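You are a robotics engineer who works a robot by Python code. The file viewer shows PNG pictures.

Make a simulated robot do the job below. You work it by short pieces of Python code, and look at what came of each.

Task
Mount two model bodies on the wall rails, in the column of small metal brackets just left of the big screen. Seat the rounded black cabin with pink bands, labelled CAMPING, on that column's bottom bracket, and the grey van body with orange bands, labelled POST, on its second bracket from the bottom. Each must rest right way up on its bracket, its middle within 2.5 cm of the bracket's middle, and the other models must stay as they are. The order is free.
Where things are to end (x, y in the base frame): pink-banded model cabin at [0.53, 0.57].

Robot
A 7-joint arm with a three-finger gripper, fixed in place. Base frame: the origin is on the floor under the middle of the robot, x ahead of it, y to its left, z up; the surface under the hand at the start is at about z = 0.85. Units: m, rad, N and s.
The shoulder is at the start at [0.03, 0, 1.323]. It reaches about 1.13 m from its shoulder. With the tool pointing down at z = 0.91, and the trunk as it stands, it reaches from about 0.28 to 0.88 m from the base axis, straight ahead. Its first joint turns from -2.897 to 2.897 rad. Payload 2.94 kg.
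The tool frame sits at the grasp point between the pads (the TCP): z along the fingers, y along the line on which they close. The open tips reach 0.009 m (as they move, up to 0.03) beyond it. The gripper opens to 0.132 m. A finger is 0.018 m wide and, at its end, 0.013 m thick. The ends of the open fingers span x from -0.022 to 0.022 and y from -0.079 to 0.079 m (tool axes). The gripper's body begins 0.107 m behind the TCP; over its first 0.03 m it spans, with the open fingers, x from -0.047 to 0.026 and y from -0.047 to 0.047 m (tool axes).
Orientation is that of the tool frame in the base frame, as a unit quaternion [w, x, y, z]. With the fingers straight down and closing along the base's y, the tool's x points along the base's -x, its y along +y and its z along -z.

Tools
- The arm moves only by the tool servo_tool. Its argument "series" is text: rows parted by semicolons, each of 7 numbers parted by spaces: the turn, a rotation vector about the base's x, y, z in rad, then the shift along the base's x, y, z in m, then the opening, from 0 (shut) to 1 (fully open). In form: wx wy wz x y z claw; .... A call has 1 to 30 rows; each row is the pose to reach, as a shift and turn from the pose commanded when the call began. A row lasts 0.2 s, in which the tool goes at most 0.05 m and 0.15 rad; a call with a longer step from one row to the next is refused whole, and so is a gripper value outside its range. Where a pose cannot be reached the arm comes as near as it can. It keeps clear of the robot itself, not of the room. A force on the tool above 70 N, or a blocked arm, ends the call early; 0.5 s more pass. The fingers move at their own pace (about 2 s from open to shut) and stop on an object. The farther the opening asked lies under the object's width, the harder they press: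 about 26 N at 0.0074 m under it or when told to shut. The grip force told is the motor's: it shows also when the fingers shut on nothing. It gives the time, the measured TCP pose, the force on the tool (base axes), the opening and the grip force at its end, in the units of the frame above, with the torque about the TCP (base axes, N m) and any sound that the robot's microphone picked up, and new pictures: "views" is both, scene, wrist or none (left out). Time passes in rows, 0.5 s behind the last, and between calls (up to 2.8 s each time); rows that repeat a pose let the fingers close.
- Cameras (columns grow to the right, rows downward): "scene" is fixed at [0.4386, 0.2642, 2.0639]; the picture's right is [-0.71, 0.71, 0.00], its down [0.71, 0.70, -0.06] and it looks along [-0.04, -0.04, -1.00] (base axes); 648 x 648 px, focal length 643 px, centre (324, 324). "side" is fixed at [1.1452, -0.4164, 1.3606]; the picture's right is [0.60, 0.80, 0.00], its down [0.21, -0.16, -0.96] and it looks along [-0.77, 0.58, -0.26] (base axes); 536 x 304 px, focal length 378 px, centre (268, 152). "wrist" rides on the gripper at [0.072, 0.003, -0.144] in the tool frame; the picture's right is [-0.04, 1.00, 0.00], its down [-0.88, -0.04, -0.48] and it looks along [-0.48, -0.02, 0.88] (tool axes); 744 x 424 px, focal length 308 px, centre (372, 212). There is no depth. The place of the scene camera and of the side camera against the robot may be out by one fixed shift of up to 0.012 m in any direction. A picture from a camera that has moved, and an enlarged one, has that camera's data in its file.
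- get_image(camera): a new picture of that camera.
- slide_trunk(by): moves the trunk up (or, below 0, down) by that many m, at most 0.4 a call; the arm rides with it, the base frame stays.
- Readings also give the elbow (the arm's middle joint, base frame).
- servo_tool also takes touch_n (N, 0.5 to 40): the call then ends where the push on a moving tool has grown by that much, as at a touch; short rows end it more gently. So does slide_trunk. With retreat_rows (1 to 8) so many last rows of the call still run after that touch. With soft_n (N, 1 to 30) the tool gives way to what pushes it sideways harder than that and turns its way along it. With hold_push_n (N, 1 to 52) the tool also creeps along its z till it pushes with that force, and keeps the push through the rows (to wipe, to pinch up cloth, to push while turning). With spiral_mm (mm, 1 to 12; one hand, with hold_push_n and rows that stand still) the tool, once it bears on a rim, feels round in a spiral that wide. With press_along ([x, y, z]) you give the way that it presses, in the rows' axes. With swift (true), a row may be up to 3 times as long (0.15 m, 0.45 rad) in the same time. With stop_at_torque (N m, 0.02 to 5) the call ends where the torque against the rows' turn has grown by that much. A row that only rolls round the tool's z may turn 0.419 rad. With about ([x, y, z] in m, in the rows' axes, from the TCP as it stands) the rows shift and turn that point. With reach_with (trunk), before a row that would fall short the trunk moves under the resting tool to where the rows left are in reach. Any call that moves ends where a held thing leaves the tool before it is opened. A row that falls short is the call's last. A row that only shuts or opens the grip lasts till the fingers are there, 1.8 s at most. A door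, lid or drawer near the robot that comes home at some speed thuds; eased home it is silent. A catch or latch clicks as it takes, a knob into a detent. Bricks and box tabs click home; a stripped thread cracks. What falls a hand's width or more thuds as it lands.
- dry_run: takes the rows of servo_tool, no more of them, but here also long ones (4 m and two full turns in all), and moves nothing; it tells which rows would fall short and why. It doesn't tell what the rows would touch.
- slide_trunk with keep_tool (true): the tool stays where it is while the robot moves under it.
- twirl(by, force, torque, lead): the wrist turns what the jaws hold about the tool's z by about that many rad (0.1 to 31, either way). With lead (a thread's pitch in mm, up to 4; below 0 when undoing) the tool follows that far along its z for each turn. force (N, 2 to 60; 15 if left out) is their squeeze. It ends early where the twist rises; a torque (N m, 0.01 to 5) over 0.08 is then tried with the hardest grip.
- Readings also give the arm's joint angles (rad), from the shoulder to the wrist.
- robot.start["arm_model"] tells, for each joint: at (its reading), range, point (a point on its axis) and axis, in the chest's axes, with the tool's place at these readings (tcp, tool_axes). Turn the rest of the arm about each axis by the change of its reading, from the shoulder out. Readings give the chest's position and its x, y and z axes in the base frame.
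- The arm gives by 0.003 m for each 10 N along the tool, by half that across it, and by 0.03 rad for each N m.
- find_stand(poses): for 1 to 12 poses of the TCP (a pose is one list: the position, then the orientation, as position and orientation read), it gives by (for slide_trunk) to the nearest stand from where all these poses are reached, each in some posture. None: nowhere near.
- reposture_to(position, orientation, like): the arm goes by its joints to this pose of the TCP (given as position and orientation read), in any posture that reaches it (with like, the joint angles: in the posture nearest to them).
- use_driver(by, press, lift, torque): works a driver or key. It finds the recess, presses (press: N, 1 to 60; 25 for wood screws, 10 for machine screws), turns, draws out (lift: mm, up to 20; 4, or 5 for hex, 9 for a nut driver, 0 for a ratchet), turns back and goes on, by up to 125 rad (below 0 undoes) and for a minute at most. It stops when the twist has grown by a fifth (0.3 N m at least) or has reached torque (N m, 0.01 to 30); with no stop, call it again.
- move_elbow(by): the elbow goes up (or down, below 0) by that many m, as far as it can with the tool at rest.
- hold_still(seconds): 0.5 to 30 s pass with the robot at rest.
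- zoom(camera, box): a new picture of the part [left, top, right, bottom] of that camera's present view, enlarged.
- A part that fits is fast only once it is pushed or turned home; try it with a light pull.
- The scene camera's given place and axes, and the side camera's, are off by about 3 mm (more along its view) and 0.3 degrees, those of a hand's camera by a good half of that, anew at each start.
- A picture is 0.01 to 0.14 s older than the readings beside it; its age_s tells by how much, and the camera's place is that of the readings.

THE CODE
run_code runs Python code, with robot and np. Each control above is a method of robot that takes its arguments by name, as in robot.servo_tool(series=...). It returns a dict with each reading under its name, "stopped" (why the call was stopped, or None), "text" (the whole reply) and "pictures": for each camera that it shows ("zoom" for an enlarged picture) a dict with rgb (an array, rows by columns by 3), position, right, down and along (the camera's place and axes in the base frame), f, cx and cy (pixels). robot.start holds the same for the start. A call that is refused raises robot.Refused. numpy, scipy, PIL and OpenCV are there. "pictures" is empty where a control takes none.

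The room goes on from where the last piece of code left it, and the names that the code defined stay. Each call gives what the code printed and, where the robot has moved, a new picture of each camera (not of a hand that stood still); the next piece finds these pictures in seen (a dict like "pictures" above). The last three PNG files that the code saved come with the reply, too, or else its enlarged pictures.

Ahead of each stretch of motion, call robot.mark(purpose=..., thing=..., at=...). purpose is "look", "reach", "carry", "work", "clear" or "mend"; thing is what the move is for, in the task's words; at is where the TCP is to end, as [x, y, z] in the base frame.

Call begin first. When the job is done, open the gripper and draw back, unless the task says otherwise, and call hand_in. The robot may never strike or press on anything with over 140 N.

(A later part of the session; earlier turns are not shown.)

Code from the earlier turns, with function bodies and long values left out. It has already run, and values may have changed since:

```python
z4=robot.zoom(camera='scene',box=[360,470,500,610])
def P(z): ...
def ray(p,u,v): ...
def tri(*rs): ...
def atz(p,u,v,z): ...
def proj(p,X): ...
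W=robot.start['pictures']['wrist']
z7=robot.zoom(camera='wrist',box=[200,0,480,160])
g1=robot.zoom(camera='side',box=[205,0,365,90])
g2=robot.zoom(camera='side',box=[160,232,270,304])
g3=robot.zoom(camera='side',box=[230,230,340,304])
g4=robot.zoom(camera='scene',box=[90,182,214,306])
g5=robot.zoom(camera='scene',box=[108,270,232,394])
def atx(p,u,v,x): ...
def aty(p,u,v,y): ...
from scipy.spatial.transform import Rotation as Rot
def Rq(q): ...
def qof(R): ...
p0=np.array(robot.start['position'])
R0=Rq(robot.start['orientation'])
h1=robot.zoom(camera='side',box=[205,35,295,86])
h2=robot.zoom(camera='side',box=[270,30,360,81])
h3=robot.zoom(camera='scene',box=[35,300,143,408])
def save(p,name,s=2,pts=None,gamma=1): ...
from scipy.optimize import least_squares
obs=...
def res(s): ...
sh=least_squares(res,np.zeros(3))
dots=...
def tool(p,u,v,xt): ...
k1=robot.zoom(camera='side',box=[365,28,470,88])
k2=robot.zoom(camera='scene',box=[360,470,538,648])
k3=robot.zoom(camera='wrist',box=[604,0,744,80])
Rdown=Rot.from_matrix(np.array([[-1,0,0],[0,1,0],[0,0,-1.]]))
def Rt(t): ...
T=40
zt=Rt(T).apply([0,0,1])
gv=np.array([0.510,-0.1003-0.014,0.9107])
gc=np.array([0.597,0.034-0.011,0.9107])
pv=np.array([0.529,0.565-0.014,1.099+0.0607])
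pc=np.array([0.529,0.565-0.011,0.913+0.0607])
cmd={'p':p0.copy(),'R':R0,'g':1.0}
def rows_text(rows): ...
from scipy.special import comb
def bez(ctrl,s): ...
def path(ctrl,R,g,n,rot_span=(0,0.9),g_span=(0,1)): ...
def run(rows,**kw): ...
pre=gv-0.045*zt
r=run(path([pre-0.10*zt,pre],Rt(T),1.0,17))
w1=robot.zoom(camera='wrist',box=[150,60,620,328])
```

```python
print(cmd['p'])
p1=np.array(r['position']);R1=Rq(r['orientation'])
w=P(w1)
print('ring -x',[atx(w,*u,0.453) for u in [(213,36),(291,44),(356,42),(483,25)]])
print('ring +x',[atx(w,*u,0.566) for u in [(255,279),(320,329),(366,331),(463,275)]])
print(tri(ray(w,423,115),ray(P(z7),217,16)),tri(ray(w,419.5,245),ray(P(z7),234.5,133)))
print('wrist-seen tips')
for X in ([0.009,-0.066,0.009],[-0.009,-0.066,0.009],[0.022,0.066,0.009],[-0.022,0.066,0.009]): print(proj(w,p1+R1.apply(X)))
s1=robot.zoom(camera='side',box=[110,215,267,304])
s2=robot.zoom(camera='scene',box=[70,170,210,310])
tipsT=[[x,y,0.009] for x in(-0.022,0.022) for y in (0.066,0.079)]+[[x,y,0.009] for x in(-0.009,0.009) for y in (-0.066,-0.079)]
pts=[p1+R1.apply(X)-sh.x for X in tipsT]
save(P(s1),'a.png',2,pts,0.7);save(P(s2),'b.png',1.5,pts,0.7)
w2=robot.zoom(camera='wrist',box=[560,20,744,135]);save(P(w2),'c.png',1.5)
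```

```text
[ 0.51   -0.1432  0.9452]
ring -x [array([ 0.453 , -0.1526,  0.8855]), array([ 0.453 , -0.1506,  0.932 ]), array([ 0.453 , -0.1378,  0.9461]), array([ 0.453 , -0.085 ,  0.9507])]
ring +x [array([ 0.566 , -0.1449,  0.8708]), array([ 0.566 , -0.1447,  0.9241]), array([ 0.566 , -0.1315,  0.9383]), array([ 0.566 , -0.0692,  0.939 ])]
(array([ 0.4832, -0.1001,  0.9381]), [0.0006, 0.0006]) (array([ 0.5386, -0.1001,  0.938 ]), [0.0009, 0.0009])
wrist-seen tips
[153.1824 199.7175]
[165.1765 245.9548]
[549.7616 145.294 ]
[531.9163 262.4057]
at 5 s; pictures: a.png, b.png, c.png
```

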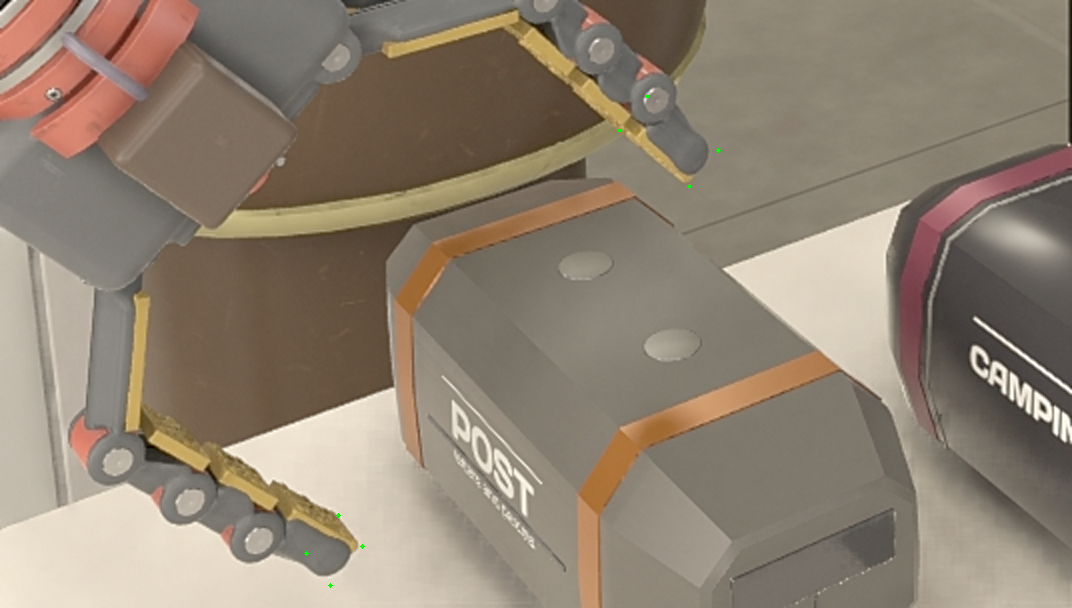

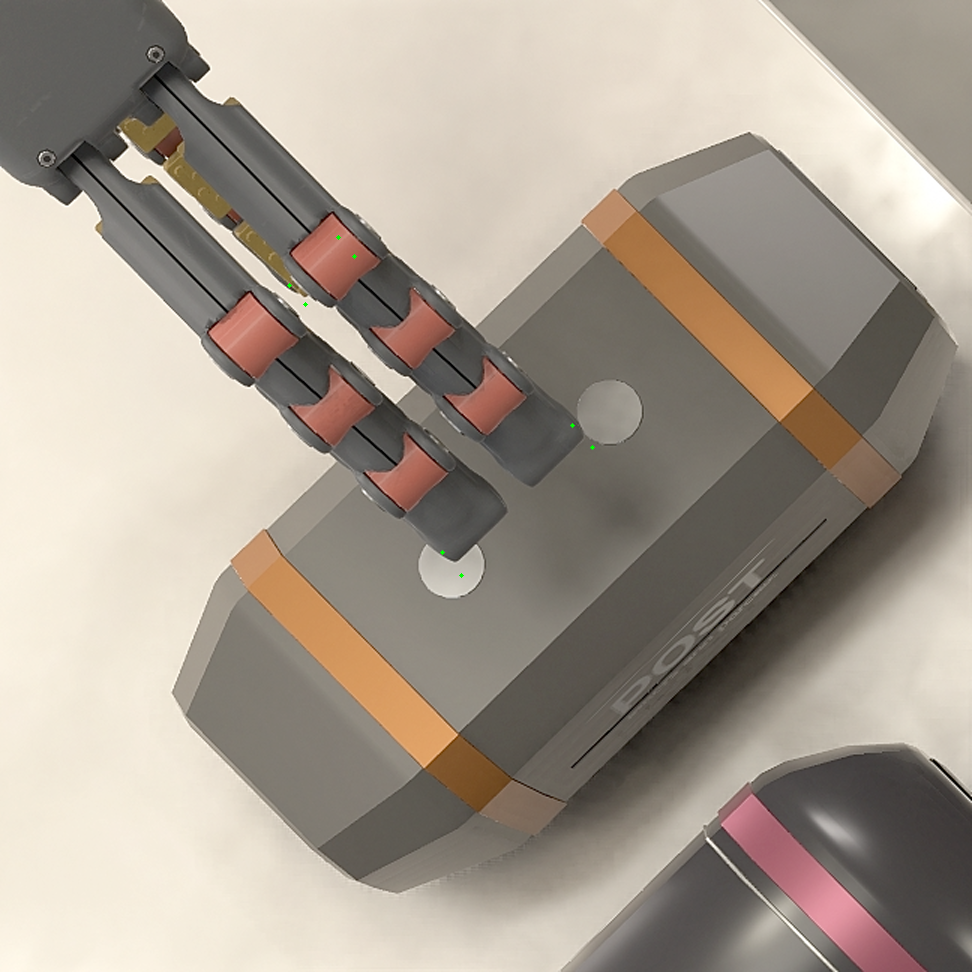

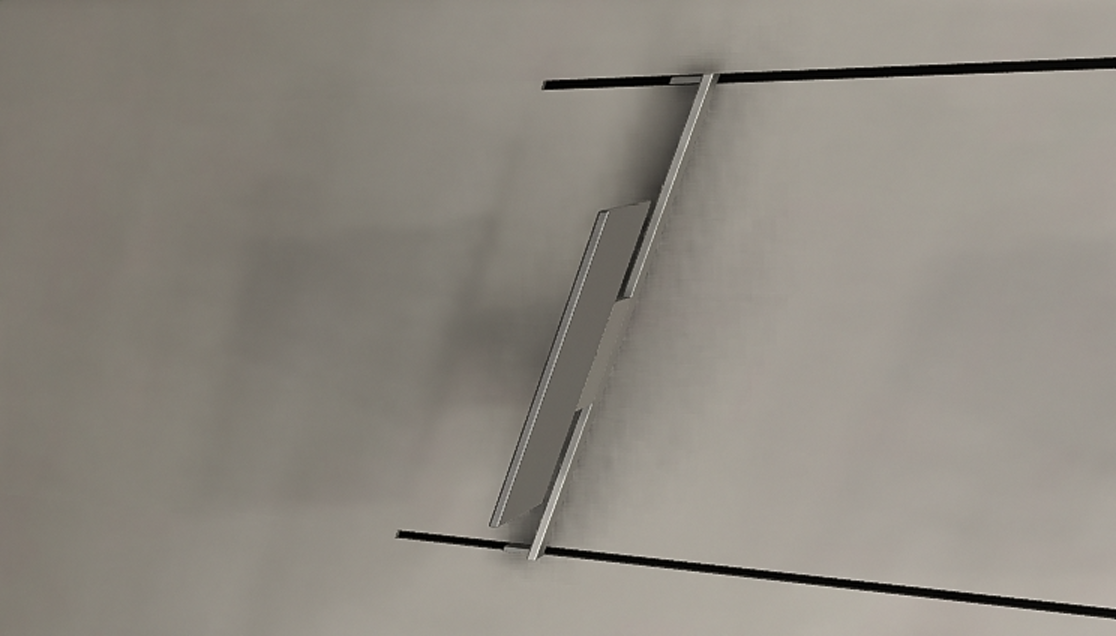

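```python
camT=R0.inv().apply(W['position']-p0)
print('now',seen['wrist']['position']-R1.apply(camT))
print(tri(ray(P(w2),607/1.5,210/1.5),ray(dict(P(z4),position=P(z4)['position']+sh.x),252,65)),tri(ray(P(w2),498/1.5,526/1.5),ray(P(k3),481,313)))
cmd['p']=seen['wrist']['position']-R1.apply(camT)
gv=np.array([0.510,-0.1126,0.9092])
robot.mark(purpose='reach',thing='grey van body with orange bands, labelled POST',at=[float(a) for a in gv])
r=run(path([gv],Rt(T),1.0,8),touch_n=4)
p1=np.array(r['position']);R1=Rq(r['orientation'])
s1=robot.zoom(camera='side',box=[120,215,277,304]);save(P(s1),'a.png',2,None,0.7)
w1=robot.zoom(camera='wrist',box=[150,60,620,328]);save(P(w1),'b.png',1.5)
```

```text
now [ 0.5087 -0.1431  0.9489]
(array([0.479 , 0.5366, 0.9122]), [0.0009, 0.0009]) (array([0.5794, 0.5396, 0.912 ]), [0.0005, 0.0005])
clock: 7.4
position: [0.5095, -0.1136, 0.9083]
orientation: [0.002, 0.0, 0.94, 0.342]
ft_force: [0.3, -0.4, 0.7]
torque: [0.01, 0.02, -0.03]
grip_width: 0.132
grip_force: 0.0
joint angles: [0.541, 0.705, 0.688, 1.4, 0.773, 0.918, -1.203]
elbow: [0.3488, -0.1934, 1.493]
joints allow a turn about the tool's z of: [4.189, -1.92]
trunk travel left (down, up): [-0.386, 0.154]
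chest position: [0.0067, -0.0014, 1.3206]
chest axes: [[1.0, 0.0, -0.0049], [0.0, 1.0, 0.0014], [0.0049, -0.0014, 1.0]]
at 7 s; pictures: scene, wrist, side, a.png, b.png
```

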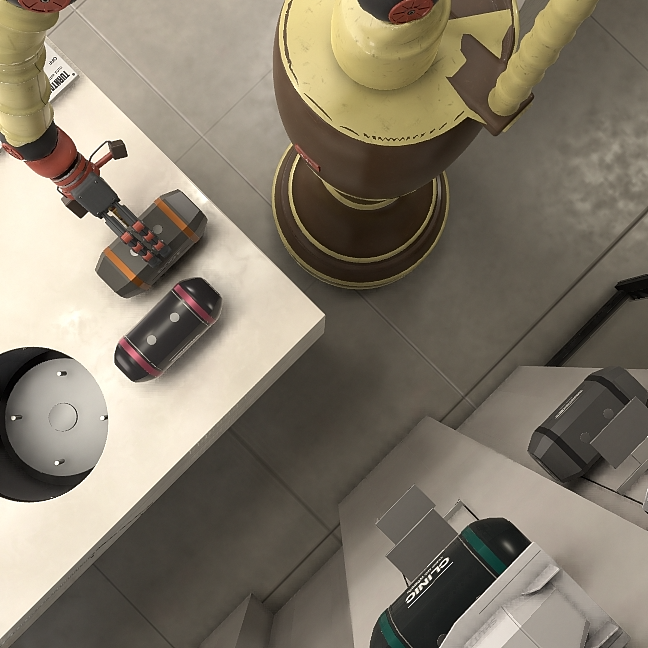

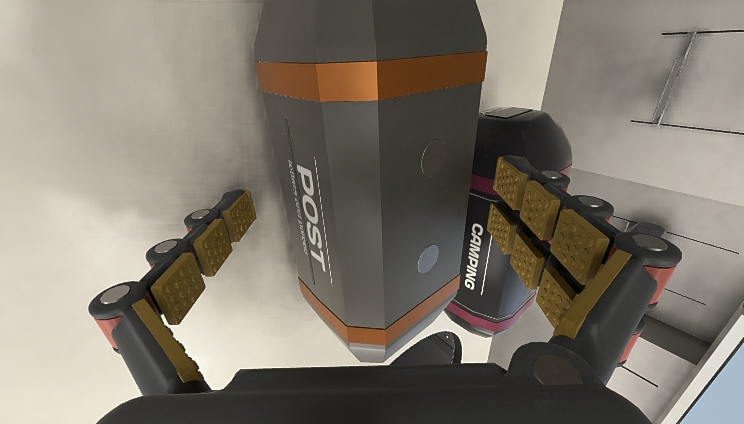

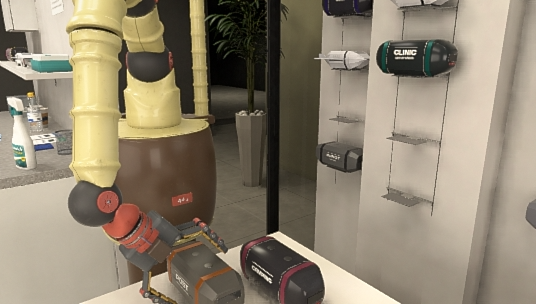

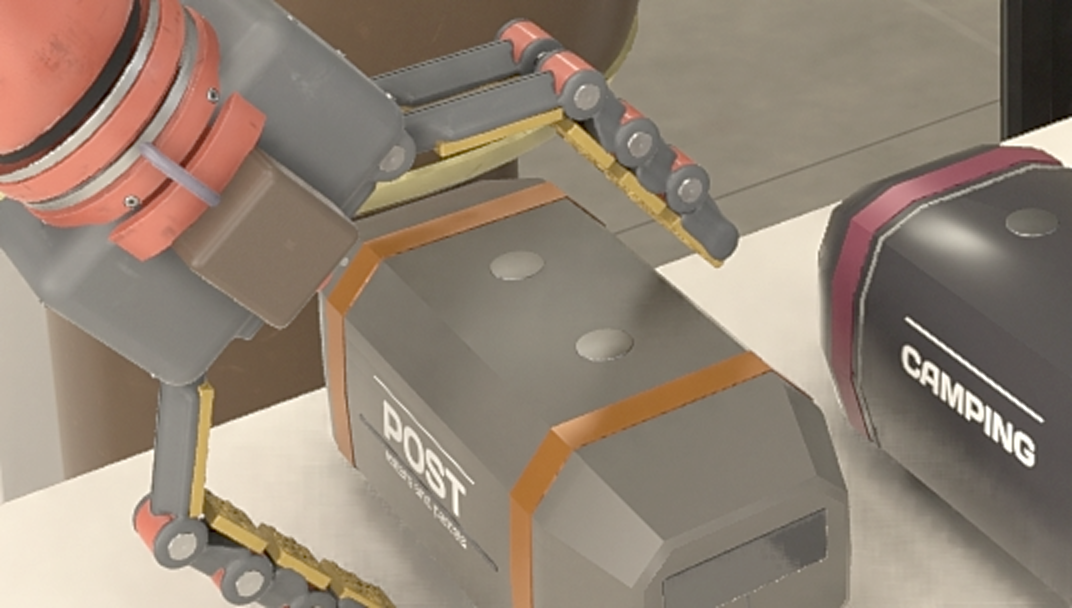

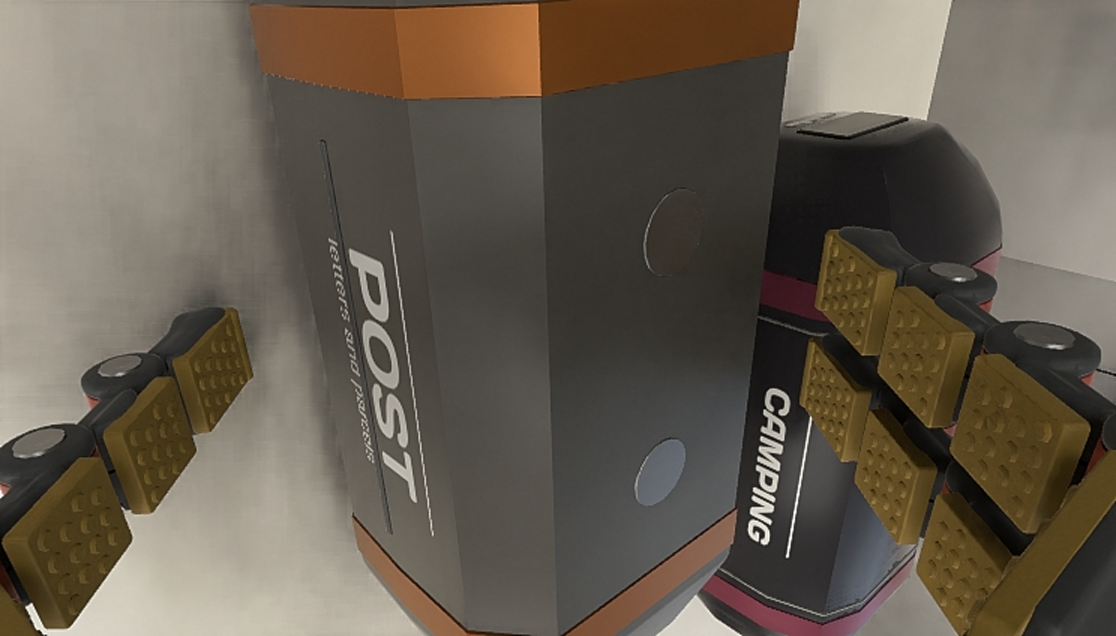

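```python
r=run([(cmd['p'],cmd['R'],0.68)])
p1=np.array(r['position']);R1=Rq(r['orientation'])
s1=robot.zoom(camera='side',box=[120,215,277,304]);save(P(s1),'a.png',2,None,0.7)
w1=robot.zoom(camera='wrist',box=[150,60,620,328]);save(P(w1),'b.png',1.5)
```

```text
clock: 8.6
position: [0.5102, -0.1131, 0.9104]
orientation: [0.0, 0.001, 0.938, 0.347]
ft_force: [-0.5, 2.9, 8.1]
mean force: [-0.24, 0.87, 2.67]
torque: [0.16, 0.0, -0.05]
grip_width: 0.103
grip_force: 25.6
joint angles: [0.543, 0.71, 0.682, 1.395, 0.771, 0.93, -1.197]
elbow: [0.351, -0.1932, 1.4915]
joints allow a turn about the tool's z of: [4.189, -1.92]
trunk travel left (down, up): [-0.386, 0.154]
chest position: [0.0047, -0.0011, 1.3212]
chest axes: [[1.0, 0.0001, -0.004], [-0.0001, 1.0, 0.0009], [0.004, -0.0009, 1.0]]
at 9 s; pictures: scene, wrist, side, a.png, b.png
```

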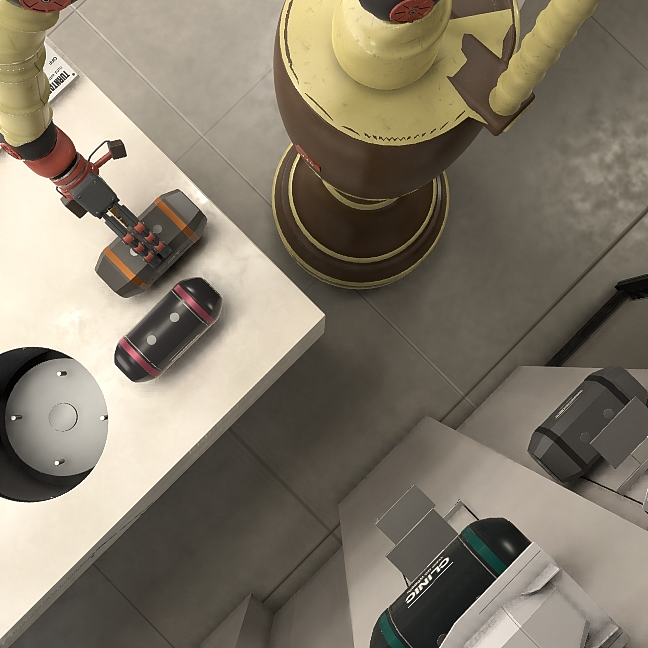

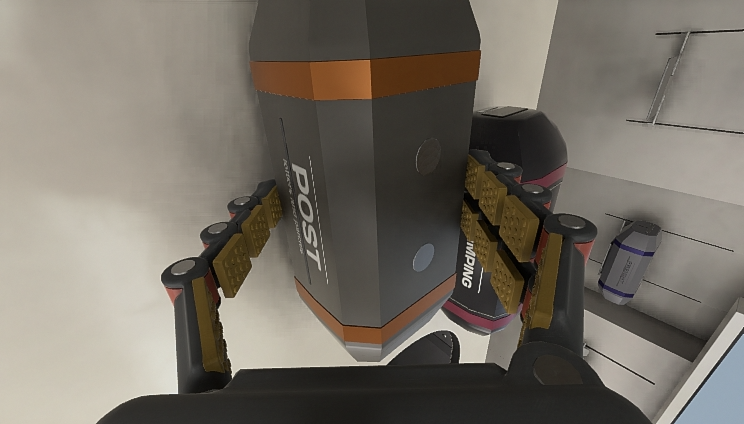

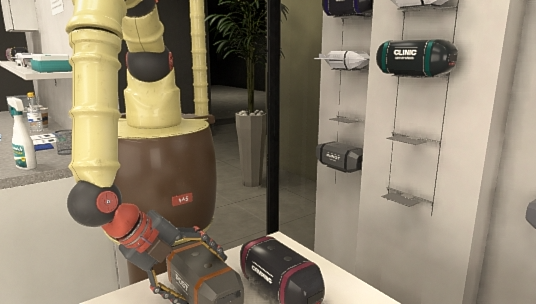

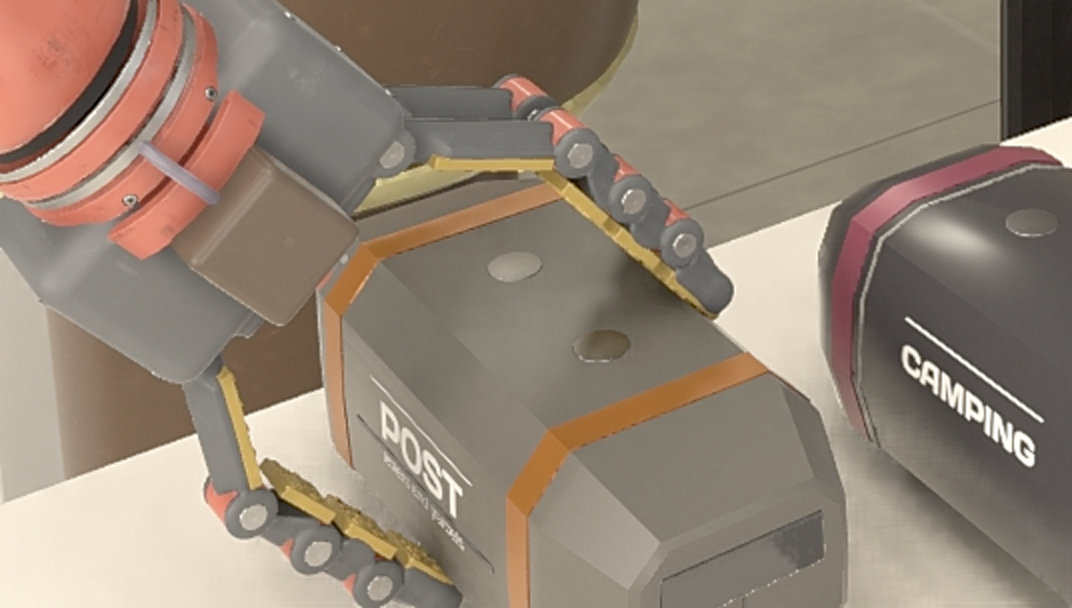

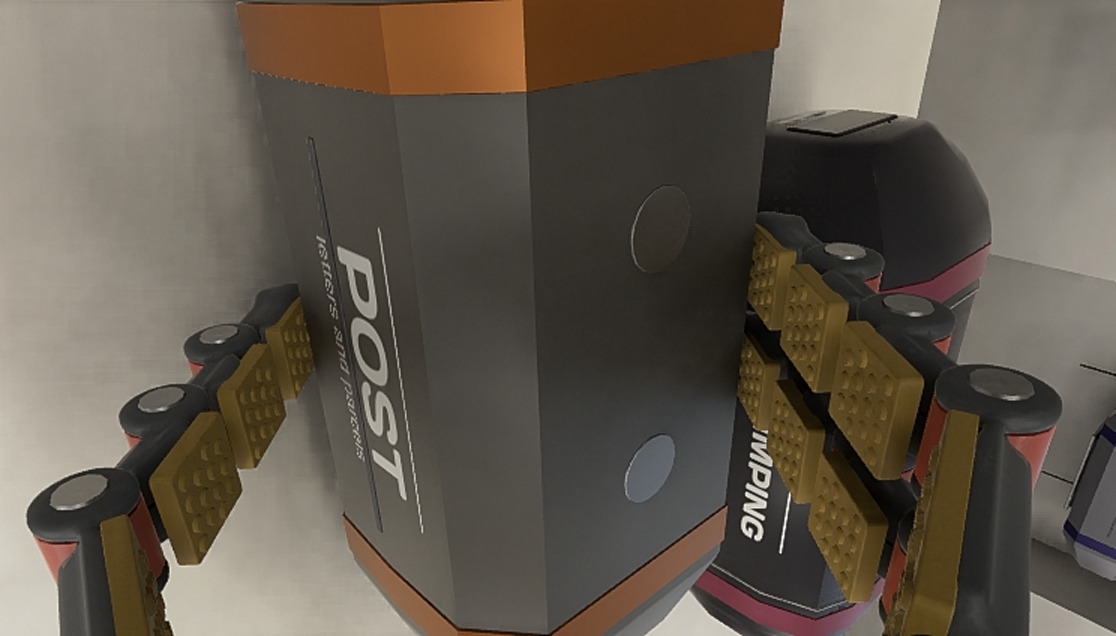

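```python
wg=P(w1);pg,Rg=p1,R1
robot.mark(purpose='carry',thing='grey van body with orange bands, labelled POST',at=[0.529,0.552,1.158])
r=run(path([cmd['p']+[0,0,0.04]],Rt(T),0.68,5))
p1=np.array(r['position']);R1=Rq(r['orientation'])
s1=robot.zoom(camera='side',box=[120,215,277,304]);save(P(s1),'a.png',2,None,0.7)
w1=robot.zoom(camera='wrist',box=[150,60,620,328]);save(P(w1),'b.png',1.5)
```

```text
clock: 9.9
position: [0.5101, -0.1153, 0.9473]
orientation: [0.001, 0.001, 0.939, 0.343]
ft_force: [0.0, -0.7, -2.8]
torque: [-0.04, -0.02, -0.01]
grip_width: 0.103
grip_force: 26.3
joint angles: [0.543, 0.63, 0.674, 1.449, 0.75, 0.948, -1.166]
elbow: [0.3361, -0.186, 1.5223]
joints allow a turn about the tool's z of: [4.189, -1.92]
trunk travel left (down, up): [-0.386, 0.154]
chest position: [0.0065, -0.0019, 1.3217]
chest axes: [[1.0, 0.0, -0.0049], [0.0, 1.0, 0.0014], [0.0049, -0.0014, 1.0]]
at 10 s; pictures: scene, wrist, side, a.png, b.png
```

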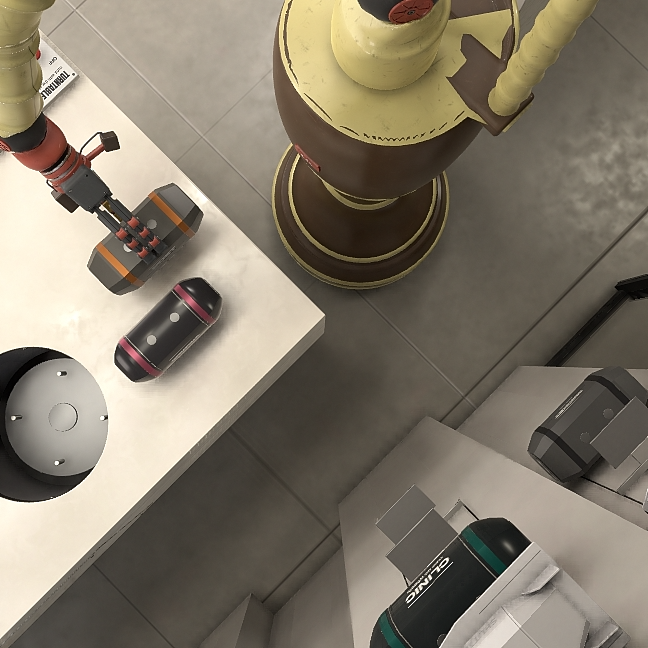

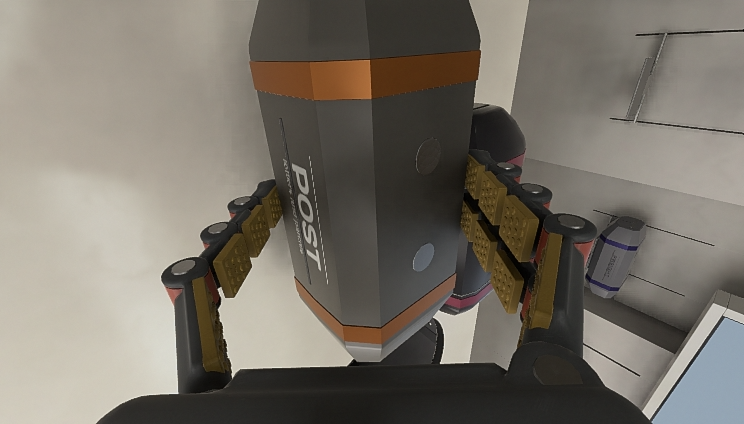

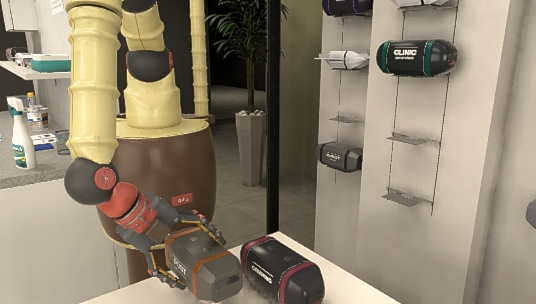

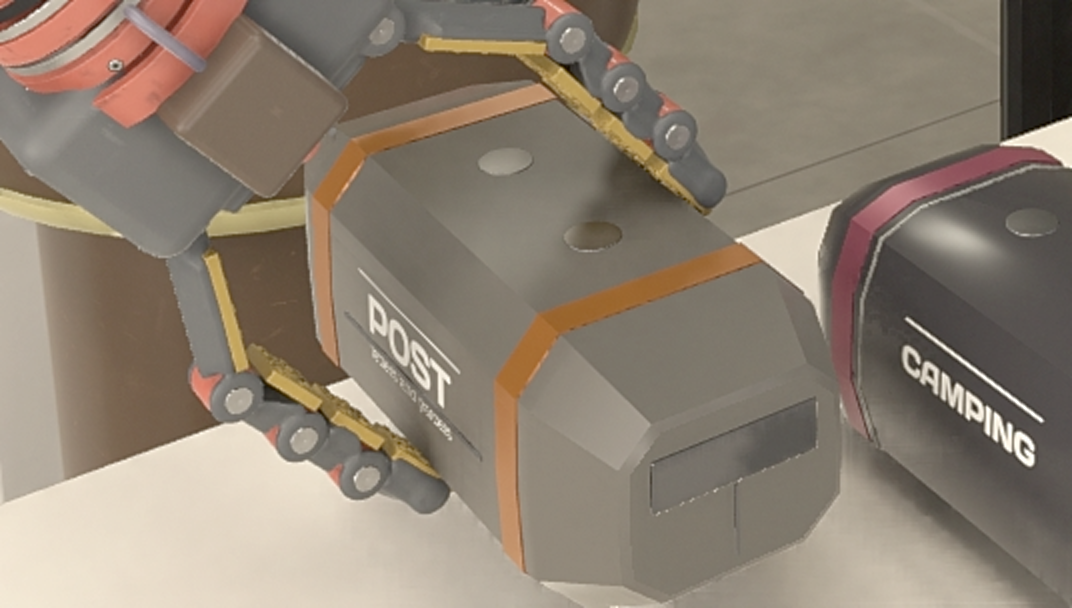

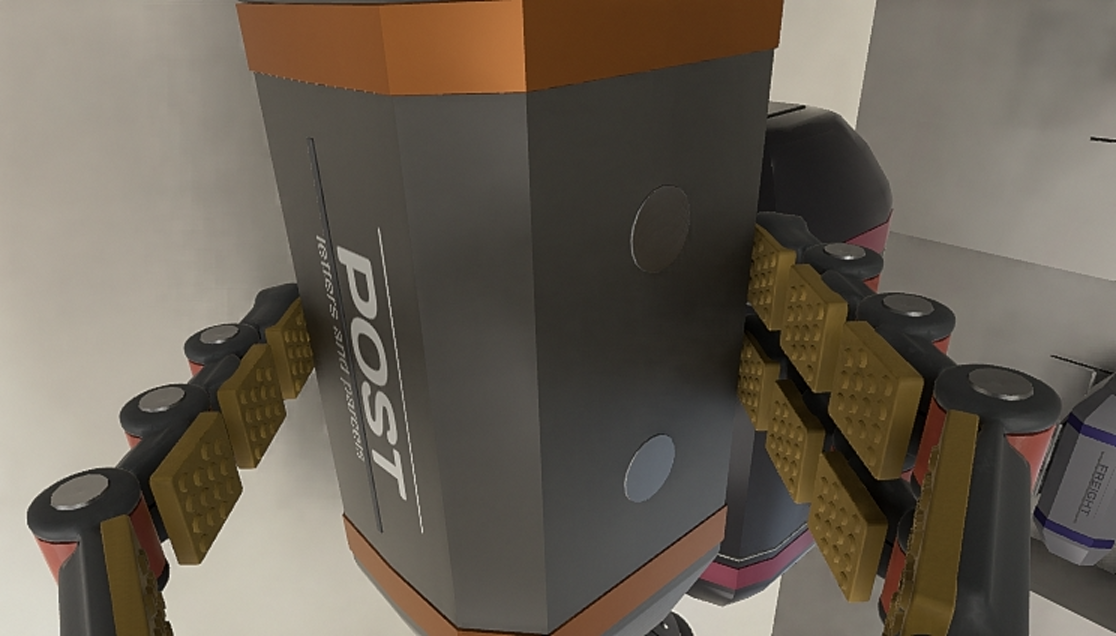

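```python
def now():
    w=robot.get_image(camera='wrist')['pictures']['wrist']
    M=np.array([w['right'],w['down'],w['along']]).T;M0=np.array([W['right'],W['down'],W['along']]).T
    R=Rot.from_matrix(M@M0.T)*R0
    return w['position']-R.apply(camT),R
cmd['p']=now()[0];print(cmd['p'])
pre=np.array([0.529,0.46,1.169])
rows=path([[0.51,-0.115,1.15],[0.529,0.05,1.175],pre],Rt(40.6),0.68,28)
for p,_,_ in rows[:10]: print(p)
print(robot.dry_run(series=rows_text(rows))['text'])
r=run(rows)
print(now()[0])
s1=robot.zoom(camera='side',box=[280,30,480,150]);save(P(s1),'a.png',2,None,0.7)
w1=robot.zoom(camera='wrist',box=[150,60,620,328]);save(P(w1),'b.png',1.5)
s2=robot.zoom(camera='scene',box=[290,410,510,630]);save(P(s2),'c.png',1.5,None,0.7)
```

```text
[ 0.5101 -0.1135  0.949 ]
[ 0.5101 -0.1135  0.9511]
[ 0.5101 -0.1134  0.9577]
[ 0.5101 -0.1131  0.9684]
[ 0.5103 -0.1119  0.9833]
[ 0.5106 -0.1093  1.0019]
[ 0.5111 -0.104   1.0238]
[ 0.5119 -0.0946  1.0479]
[ 0.5132 -0.0795  1.0726]
[ 0.5149 -0.0578  1.0956]
[ 0.5167 -0.03    1.1152]
every row is in reach
clock: 16.6
position: [0.5279, 0.4604, 1.1663]
orientation: [-0.002, 0.002, 0.938, 0.348]
ft_force: [0.0, -0.3, -1.7]
torque: [-0.02, -0.03, -0.01]
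grip_width: 0.103
grip_force: 26.3
joint angles: [-0.518, 0.295, 0.553, 1.564, 1.14, 0.675, -0.391]
elbow: [0.2574, 0.1325, 1.6522]
joints allow a turn about the tool's z of: [3.491, -2.793]
trunk travel left (down, up): [-0.386, 0.154]
chest position: [0.0057, 0.0044, 1.3217]
chest axes: [[1.0, 0.0, -0.0046], [0.0, 1.0, -0.0035], [0.0046, 0.0035, 1.0]]
[0.528  0.4617 1.1664]
at 17 s; pictures: scene, wrist, side, a.png, b.png, c.png
```

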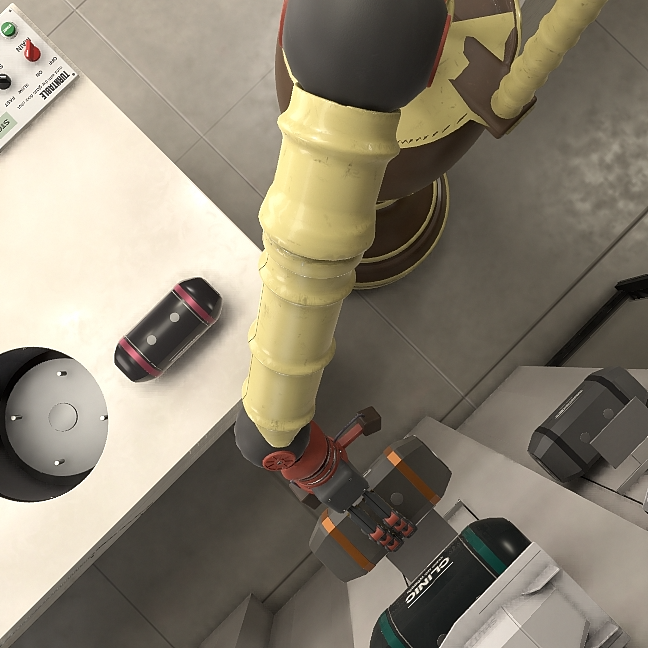

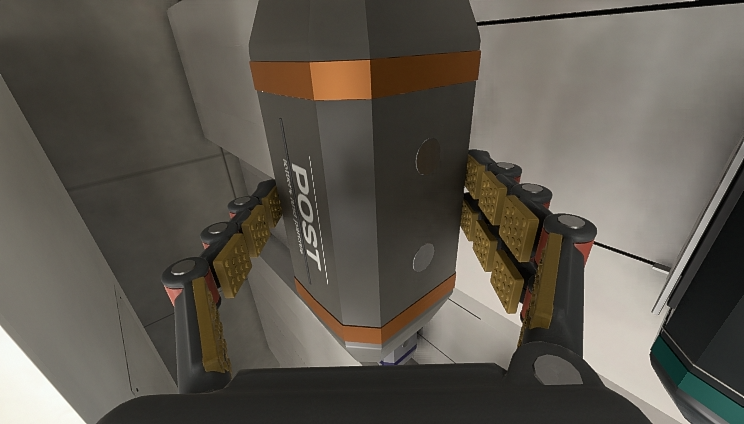

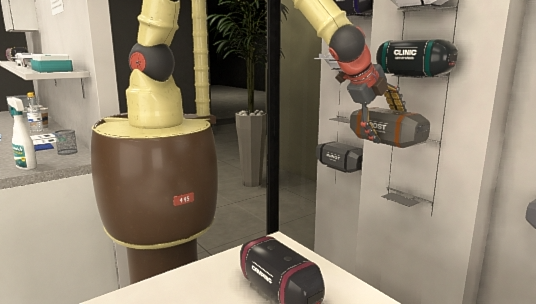

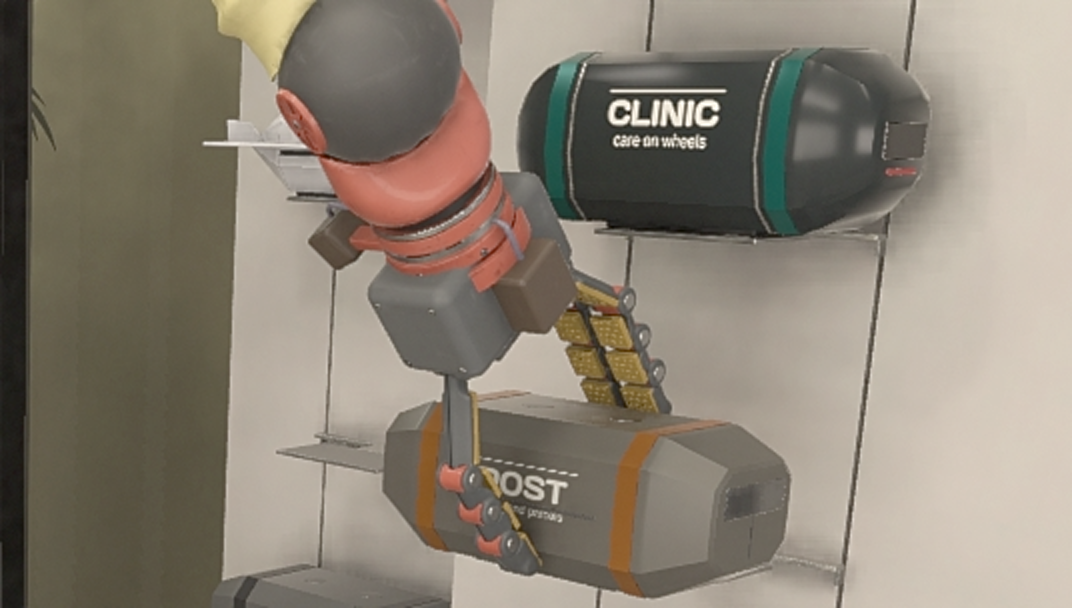

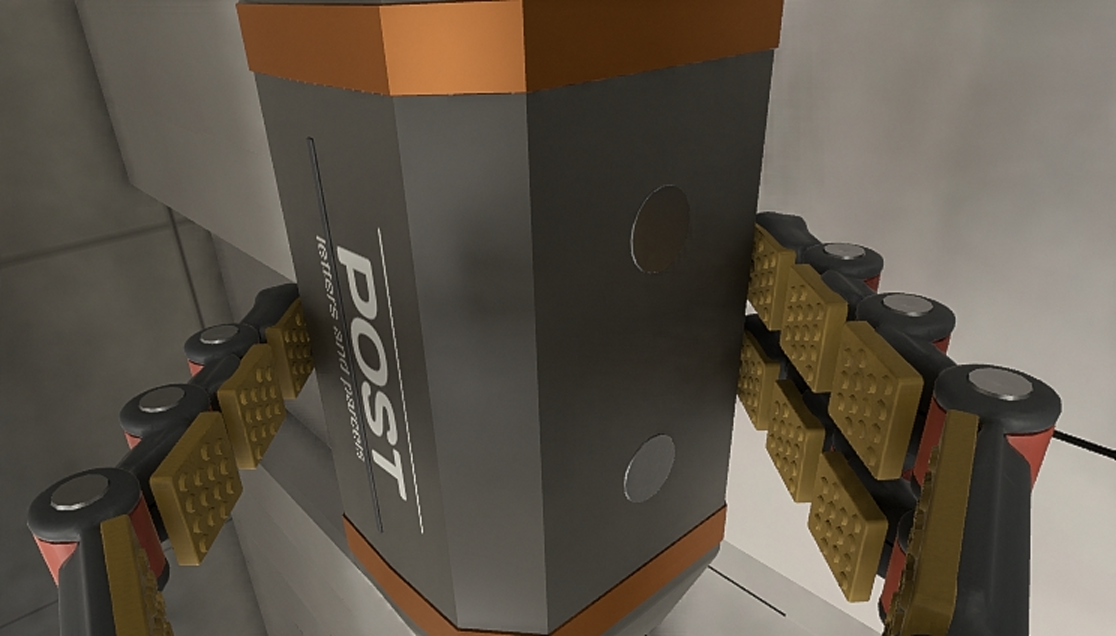

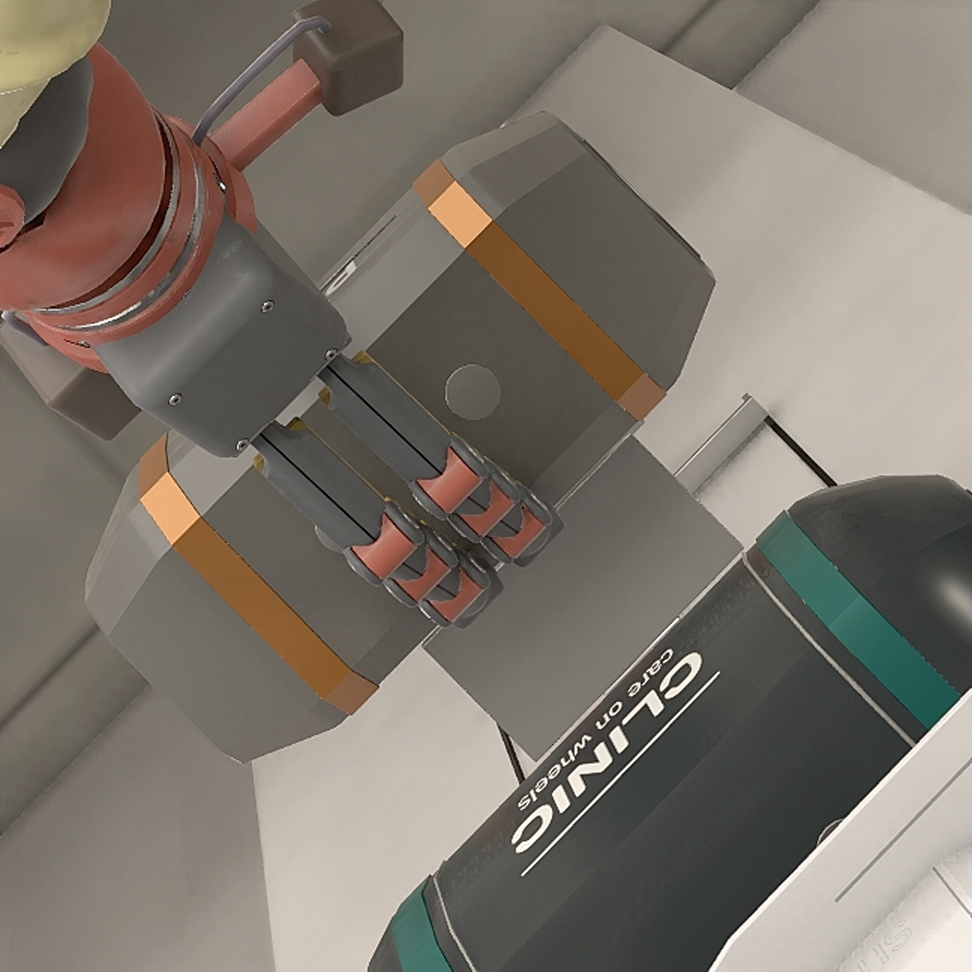

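```python
for a,b in [((199,513),(657,431)),((428,207),(441,423)),((168,470),(644,457)),((175,399),(545,180))]:
    x,e=tri(ray(P(s2),a[0]/1.5,a[1]/1.5),ray(P(s1),b[0]/2,b[1]/2));print(x+sh.x,e)
for a,b in [((338,335),(153,100)),((175,502),(268,100))]:
    x,e=tri(ray(P(k2),*a),ray(P(k1),*b));print('clinic',x+sh.x,e)
print('knuckle',atx(P(s1),628/2,298/2,0.528+0.023+0.0018)+sh.x)
print('low tip',atx(P(s1),530/2,574/2,0.528+0.008+0.0018)+sh.x)
```

```text
[0.587  0.4394 1.1921] [0.0062, 0.0062]
[0.47   0.423  1.1833] [0.0016, 0.0016]
[0.5876 0.4267 1.1801] [0.0076, 0.0076]
[0.5479 0.3895 1.3159] [0.0037, 0.0037]
clinic [0.4927 0.5203 1.3591] [0.0011, 0.0011]
clinic [0.5611 0.5203 1.3587] [0.0015, 0.0015]
knuckle [0.551  0.4685 1.255 ]
low tip [0.536  0.4248 1.1111]
at 17 s; pictures: none, as the robot has not moved
```

```python
cmd['p']=now()[0]
def seat_rows(x,y,zlow,g,n=10,m=10):
    a=cmd['p'].copy();rows=[]
    for i in range(1,n+1):
        e=0.5-0.5*np.cos(np.pi*i/n)
        rows.append((np.array([a[0]+(x-a[0])*e,a[1]+(y-a[1])*e,a[2]-(0.001 if i==n else 0)]),cmd['R'],g))
    for i in range(1,m+1):
        rows.append((np.array([x,y,a[2]-0.001+(zlow-a[2]+0.001)*i/m]),cmd['R'],g))
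    return rows
r=run(seat_rows(0.529,0.552,1.154,0.68),touch_n=3)
print(now()[0])
s1=robot.zoom(camera='side',box=[310,35,490,155]);save(P(s1),'a.png',2,None,0.7)
s2=robot.zoom(camera='scene',box=[310,428,530,648]);save(P(s2),'c.png',1.5,None,0.7)
```

```text
clock: 22.5
position: [0.5287, 0.5499, 1.1614]
orientation: [0.001, 0.001, 0.938, 0.347]
ft_force: [0.3, 0.4, -0.2]
torque: [-0.03, -0.02, 0.02]
grip_width: 0.103
grip_force: 26.0
joint angles: [-0.644, 0.417, 0.497, 1.436, 1.11, 0.62, -0.241]
elbow: [0.265, 0.1766, 1.631]
joints allow a turn about the tool's z of: [3.316, -2.967]
trunk travel left (down, up): [-0.386, 0.154]
chest position: [0.0055, 0.005, 1.3224]
chest axes: [[1.0, 0.0, -0.0044], [0.0, 1.0, -0.0042], [0.0044, 0.0042, 1.0]]
stopped in row 18: the force on the tool changed by as much as was asked; the commanded pose now lies on the row's line, as far along as the tool got
[0.5287 0.5528 1.1628]
at 22 s; pictures: scene, wrist, side, a.png, c.png
```

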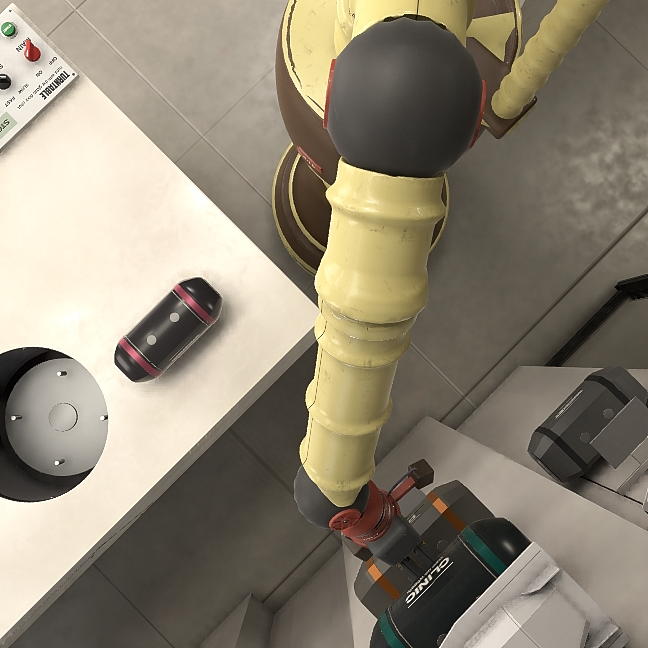

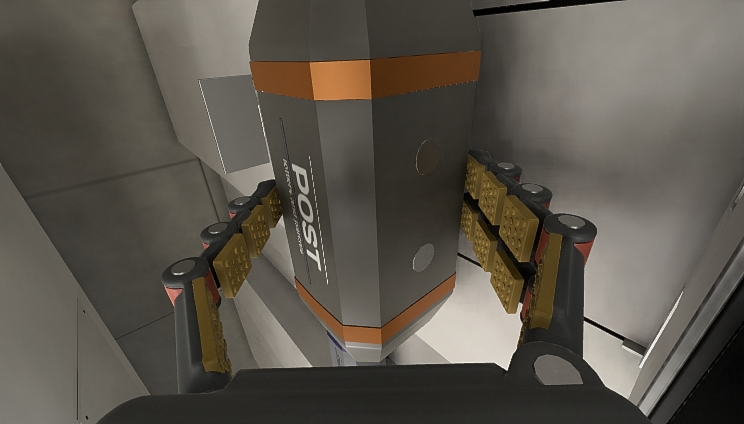

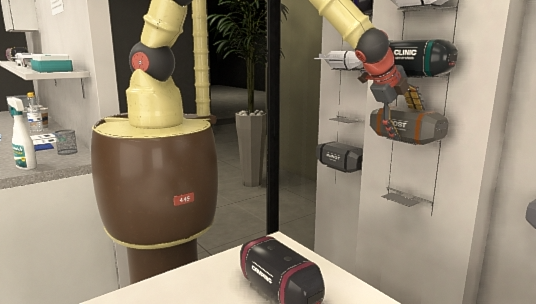

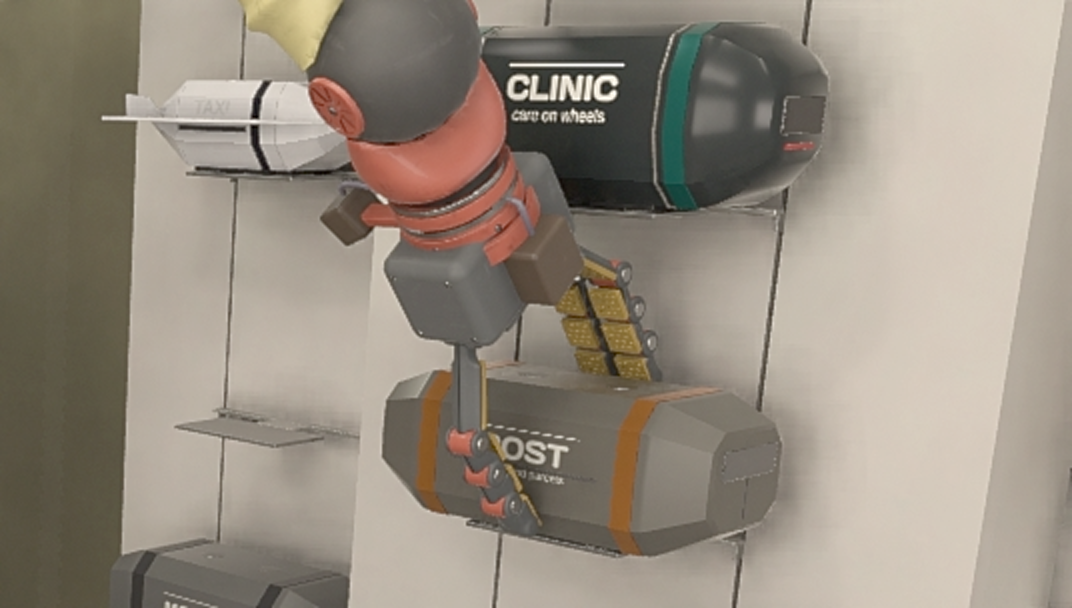

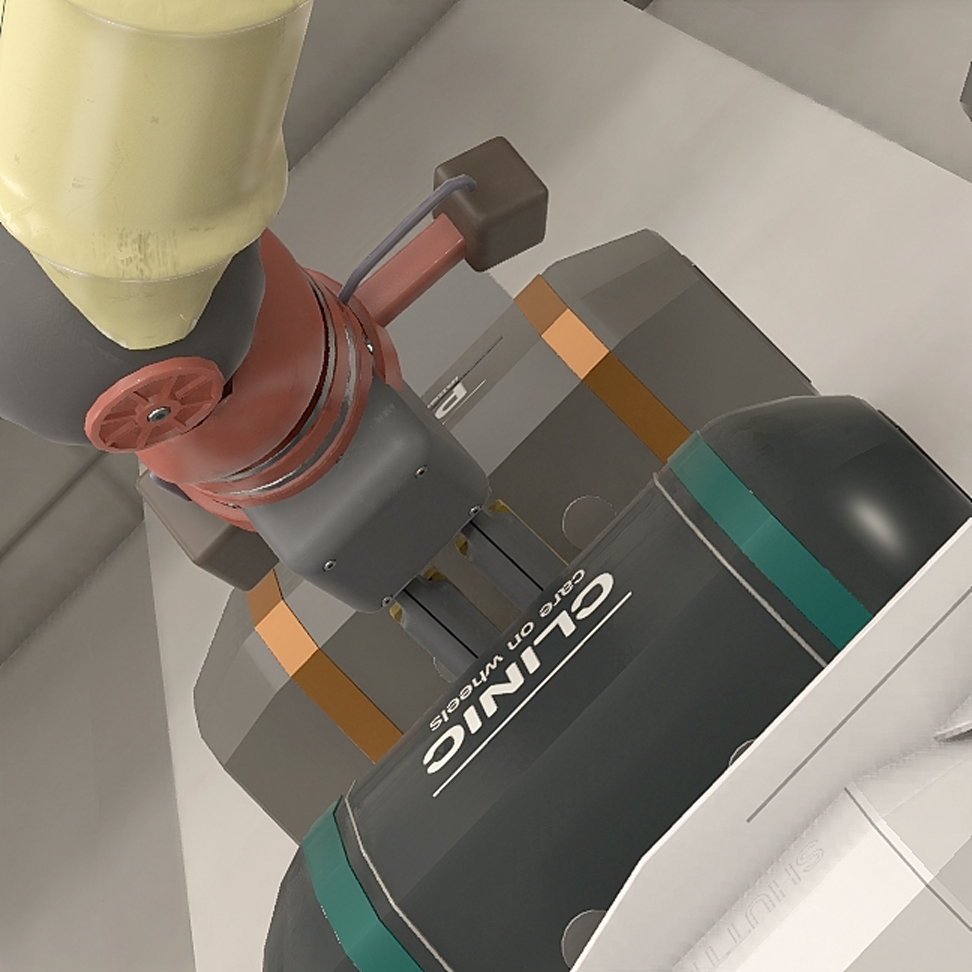

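```python
for a,b in [((541,335),(441,402)),((282,597),(630,427)),((317,650),(641,402)),((515,297),(436,512))]:
    x,e=tri(ray(P(s2),a[0]/1.5,a[1]/1.5),ray(P(s1),b[0]/2,b[1]/2));print(x,x+sh.x,e)
w=seen['wrist'];print(atz(w,199,79,0.913),atz(w,226,173,0.913))
s3=robot.zoom(camera='side',box=[365,100,455,151]);save(P(s3),'a.png',2,[[0.4799,0.5312,1.1028],[0.5783,0.5311,1.1032]],0.7)
```

```text
[0.473  0.5069 1.1761] [0.4712 0.513  1.1719] [0.001, 0.001]
[0.5882 0.5076 1.1774] [0.5865 0.5137 1.1731] [0.0042, 0.0042]
[0.5877 0.5212 1.1898] [0.586  0.5273 1.1856] [0.0017, 0.0017]
[0.4729 0.5101 1.1107] [0.4711 0.5162 1.1065] [0.0013, 0.0013]
[0.4784 0.5445 0.913 ] [0.5767 0.5445 0.913 ]
at 22 s; pictures: a.png
```

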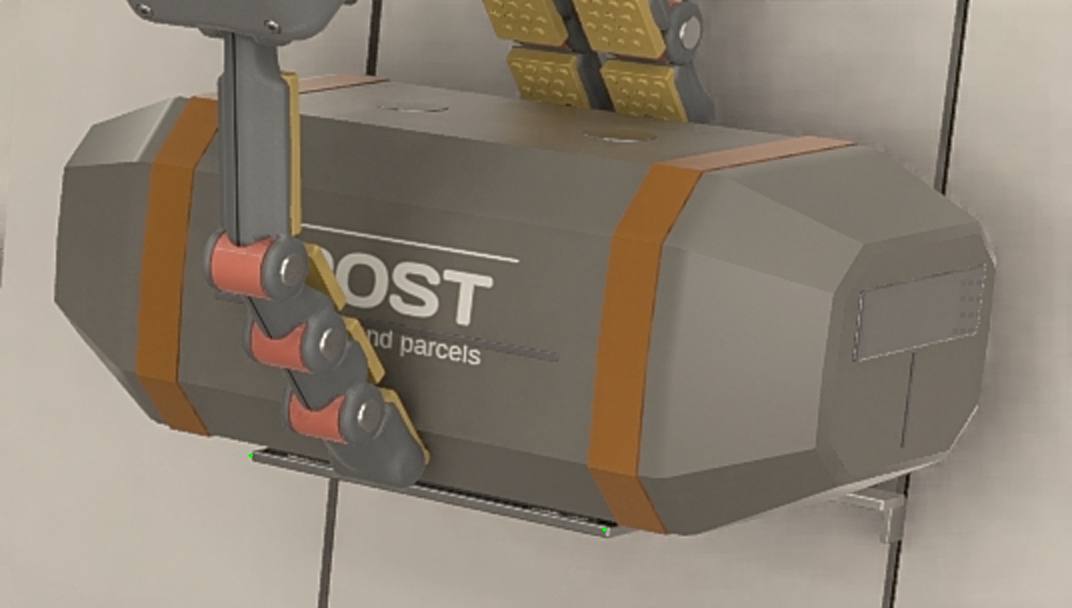

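```python
for a,b in [((541,335),(195,168)),((282,597),(613,237)),((317,650),(654,165)),((515,297),(178,381)),((589,522),(414,107))]:
    x,e=tri(ray(P(s2),a[0]/1.5,a[1]/1.5),ray(P(s3),b[0]/2,b[1]/2));print(x,x+sh.x,e)
print([now()[0] for i in range(3)])
```

```text
[0.4731 0.5068 1.1769] [0.4714 0.5129 1.1726] [0.0012, 0.0012]
[0.5861 0.5063 1.1762] [0.5844 0.5124 1.1719] [0.0015, 0.0015]
[0.5867 0.5202 1.1914] [0.585  0.5263 1.1871] [0.0009, 0.0009]
[0.4726 0.507  1.1235] [0.4709 0.5131 1.1192] [0.0015, 0.0015]
[0.5022 0.5521 1.1912] [0.5005 0.5582 1.1869] [0.0013, 0.0013]
[array([0.5287, 0.5528, 1.1628]), array([0.5287, 0.5528, 1.1628]), array([0.5287, 0.5528, 1.1628])]
at 22 s; pictures: none, as the robot has not moved
```

```python
cmd['p']=now()[0]
robot.mark(purpose='clear',thing='grey van body with orange bands, labelled POST',at=[0.529,0.43,1.165])
r=run([(cmd['p'],cmd['R'],0.95)])
print(now()[0])
s3=robot.zoom(camera='side',box=[345,65,495,150]);save(P(s3),'a.png',2,None,0.7)
```

```text
clock: 23.4
position: [0.5286, 0.5496, 1.1613]
orientation: [0.001, 0.001, 0.938, 0.347]
ft_force: [-0.1, 0.0, 0.0]
mean force: [0.0, 0.1, 0.2]
torque: [-0.05, 0.05, -0.02]
grip_width: 0.1251
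grip_force: 0.0
joint angles: [-0.644, 0.419, 0.496, 1.436, 1.107, 0.621, -0.237]
elbow: [0.2648, 0.1758, 1.6305]
joints allow a turn about the tool's z of: [3.316, -2.967]
trunk travel left (down, up): [-0.386, 0.154]
chest position: [0.0056, 0.0049, 1.3224]
chest axes: [[1.0, 0.0, -0.0044], [0.0, 1.0, -0.0041], [0.0044, 0.0041, 1.0]]
[0.5287 0.5526 1.1627]
at 23 s; pictures: scene, wrist, side, a.png
```

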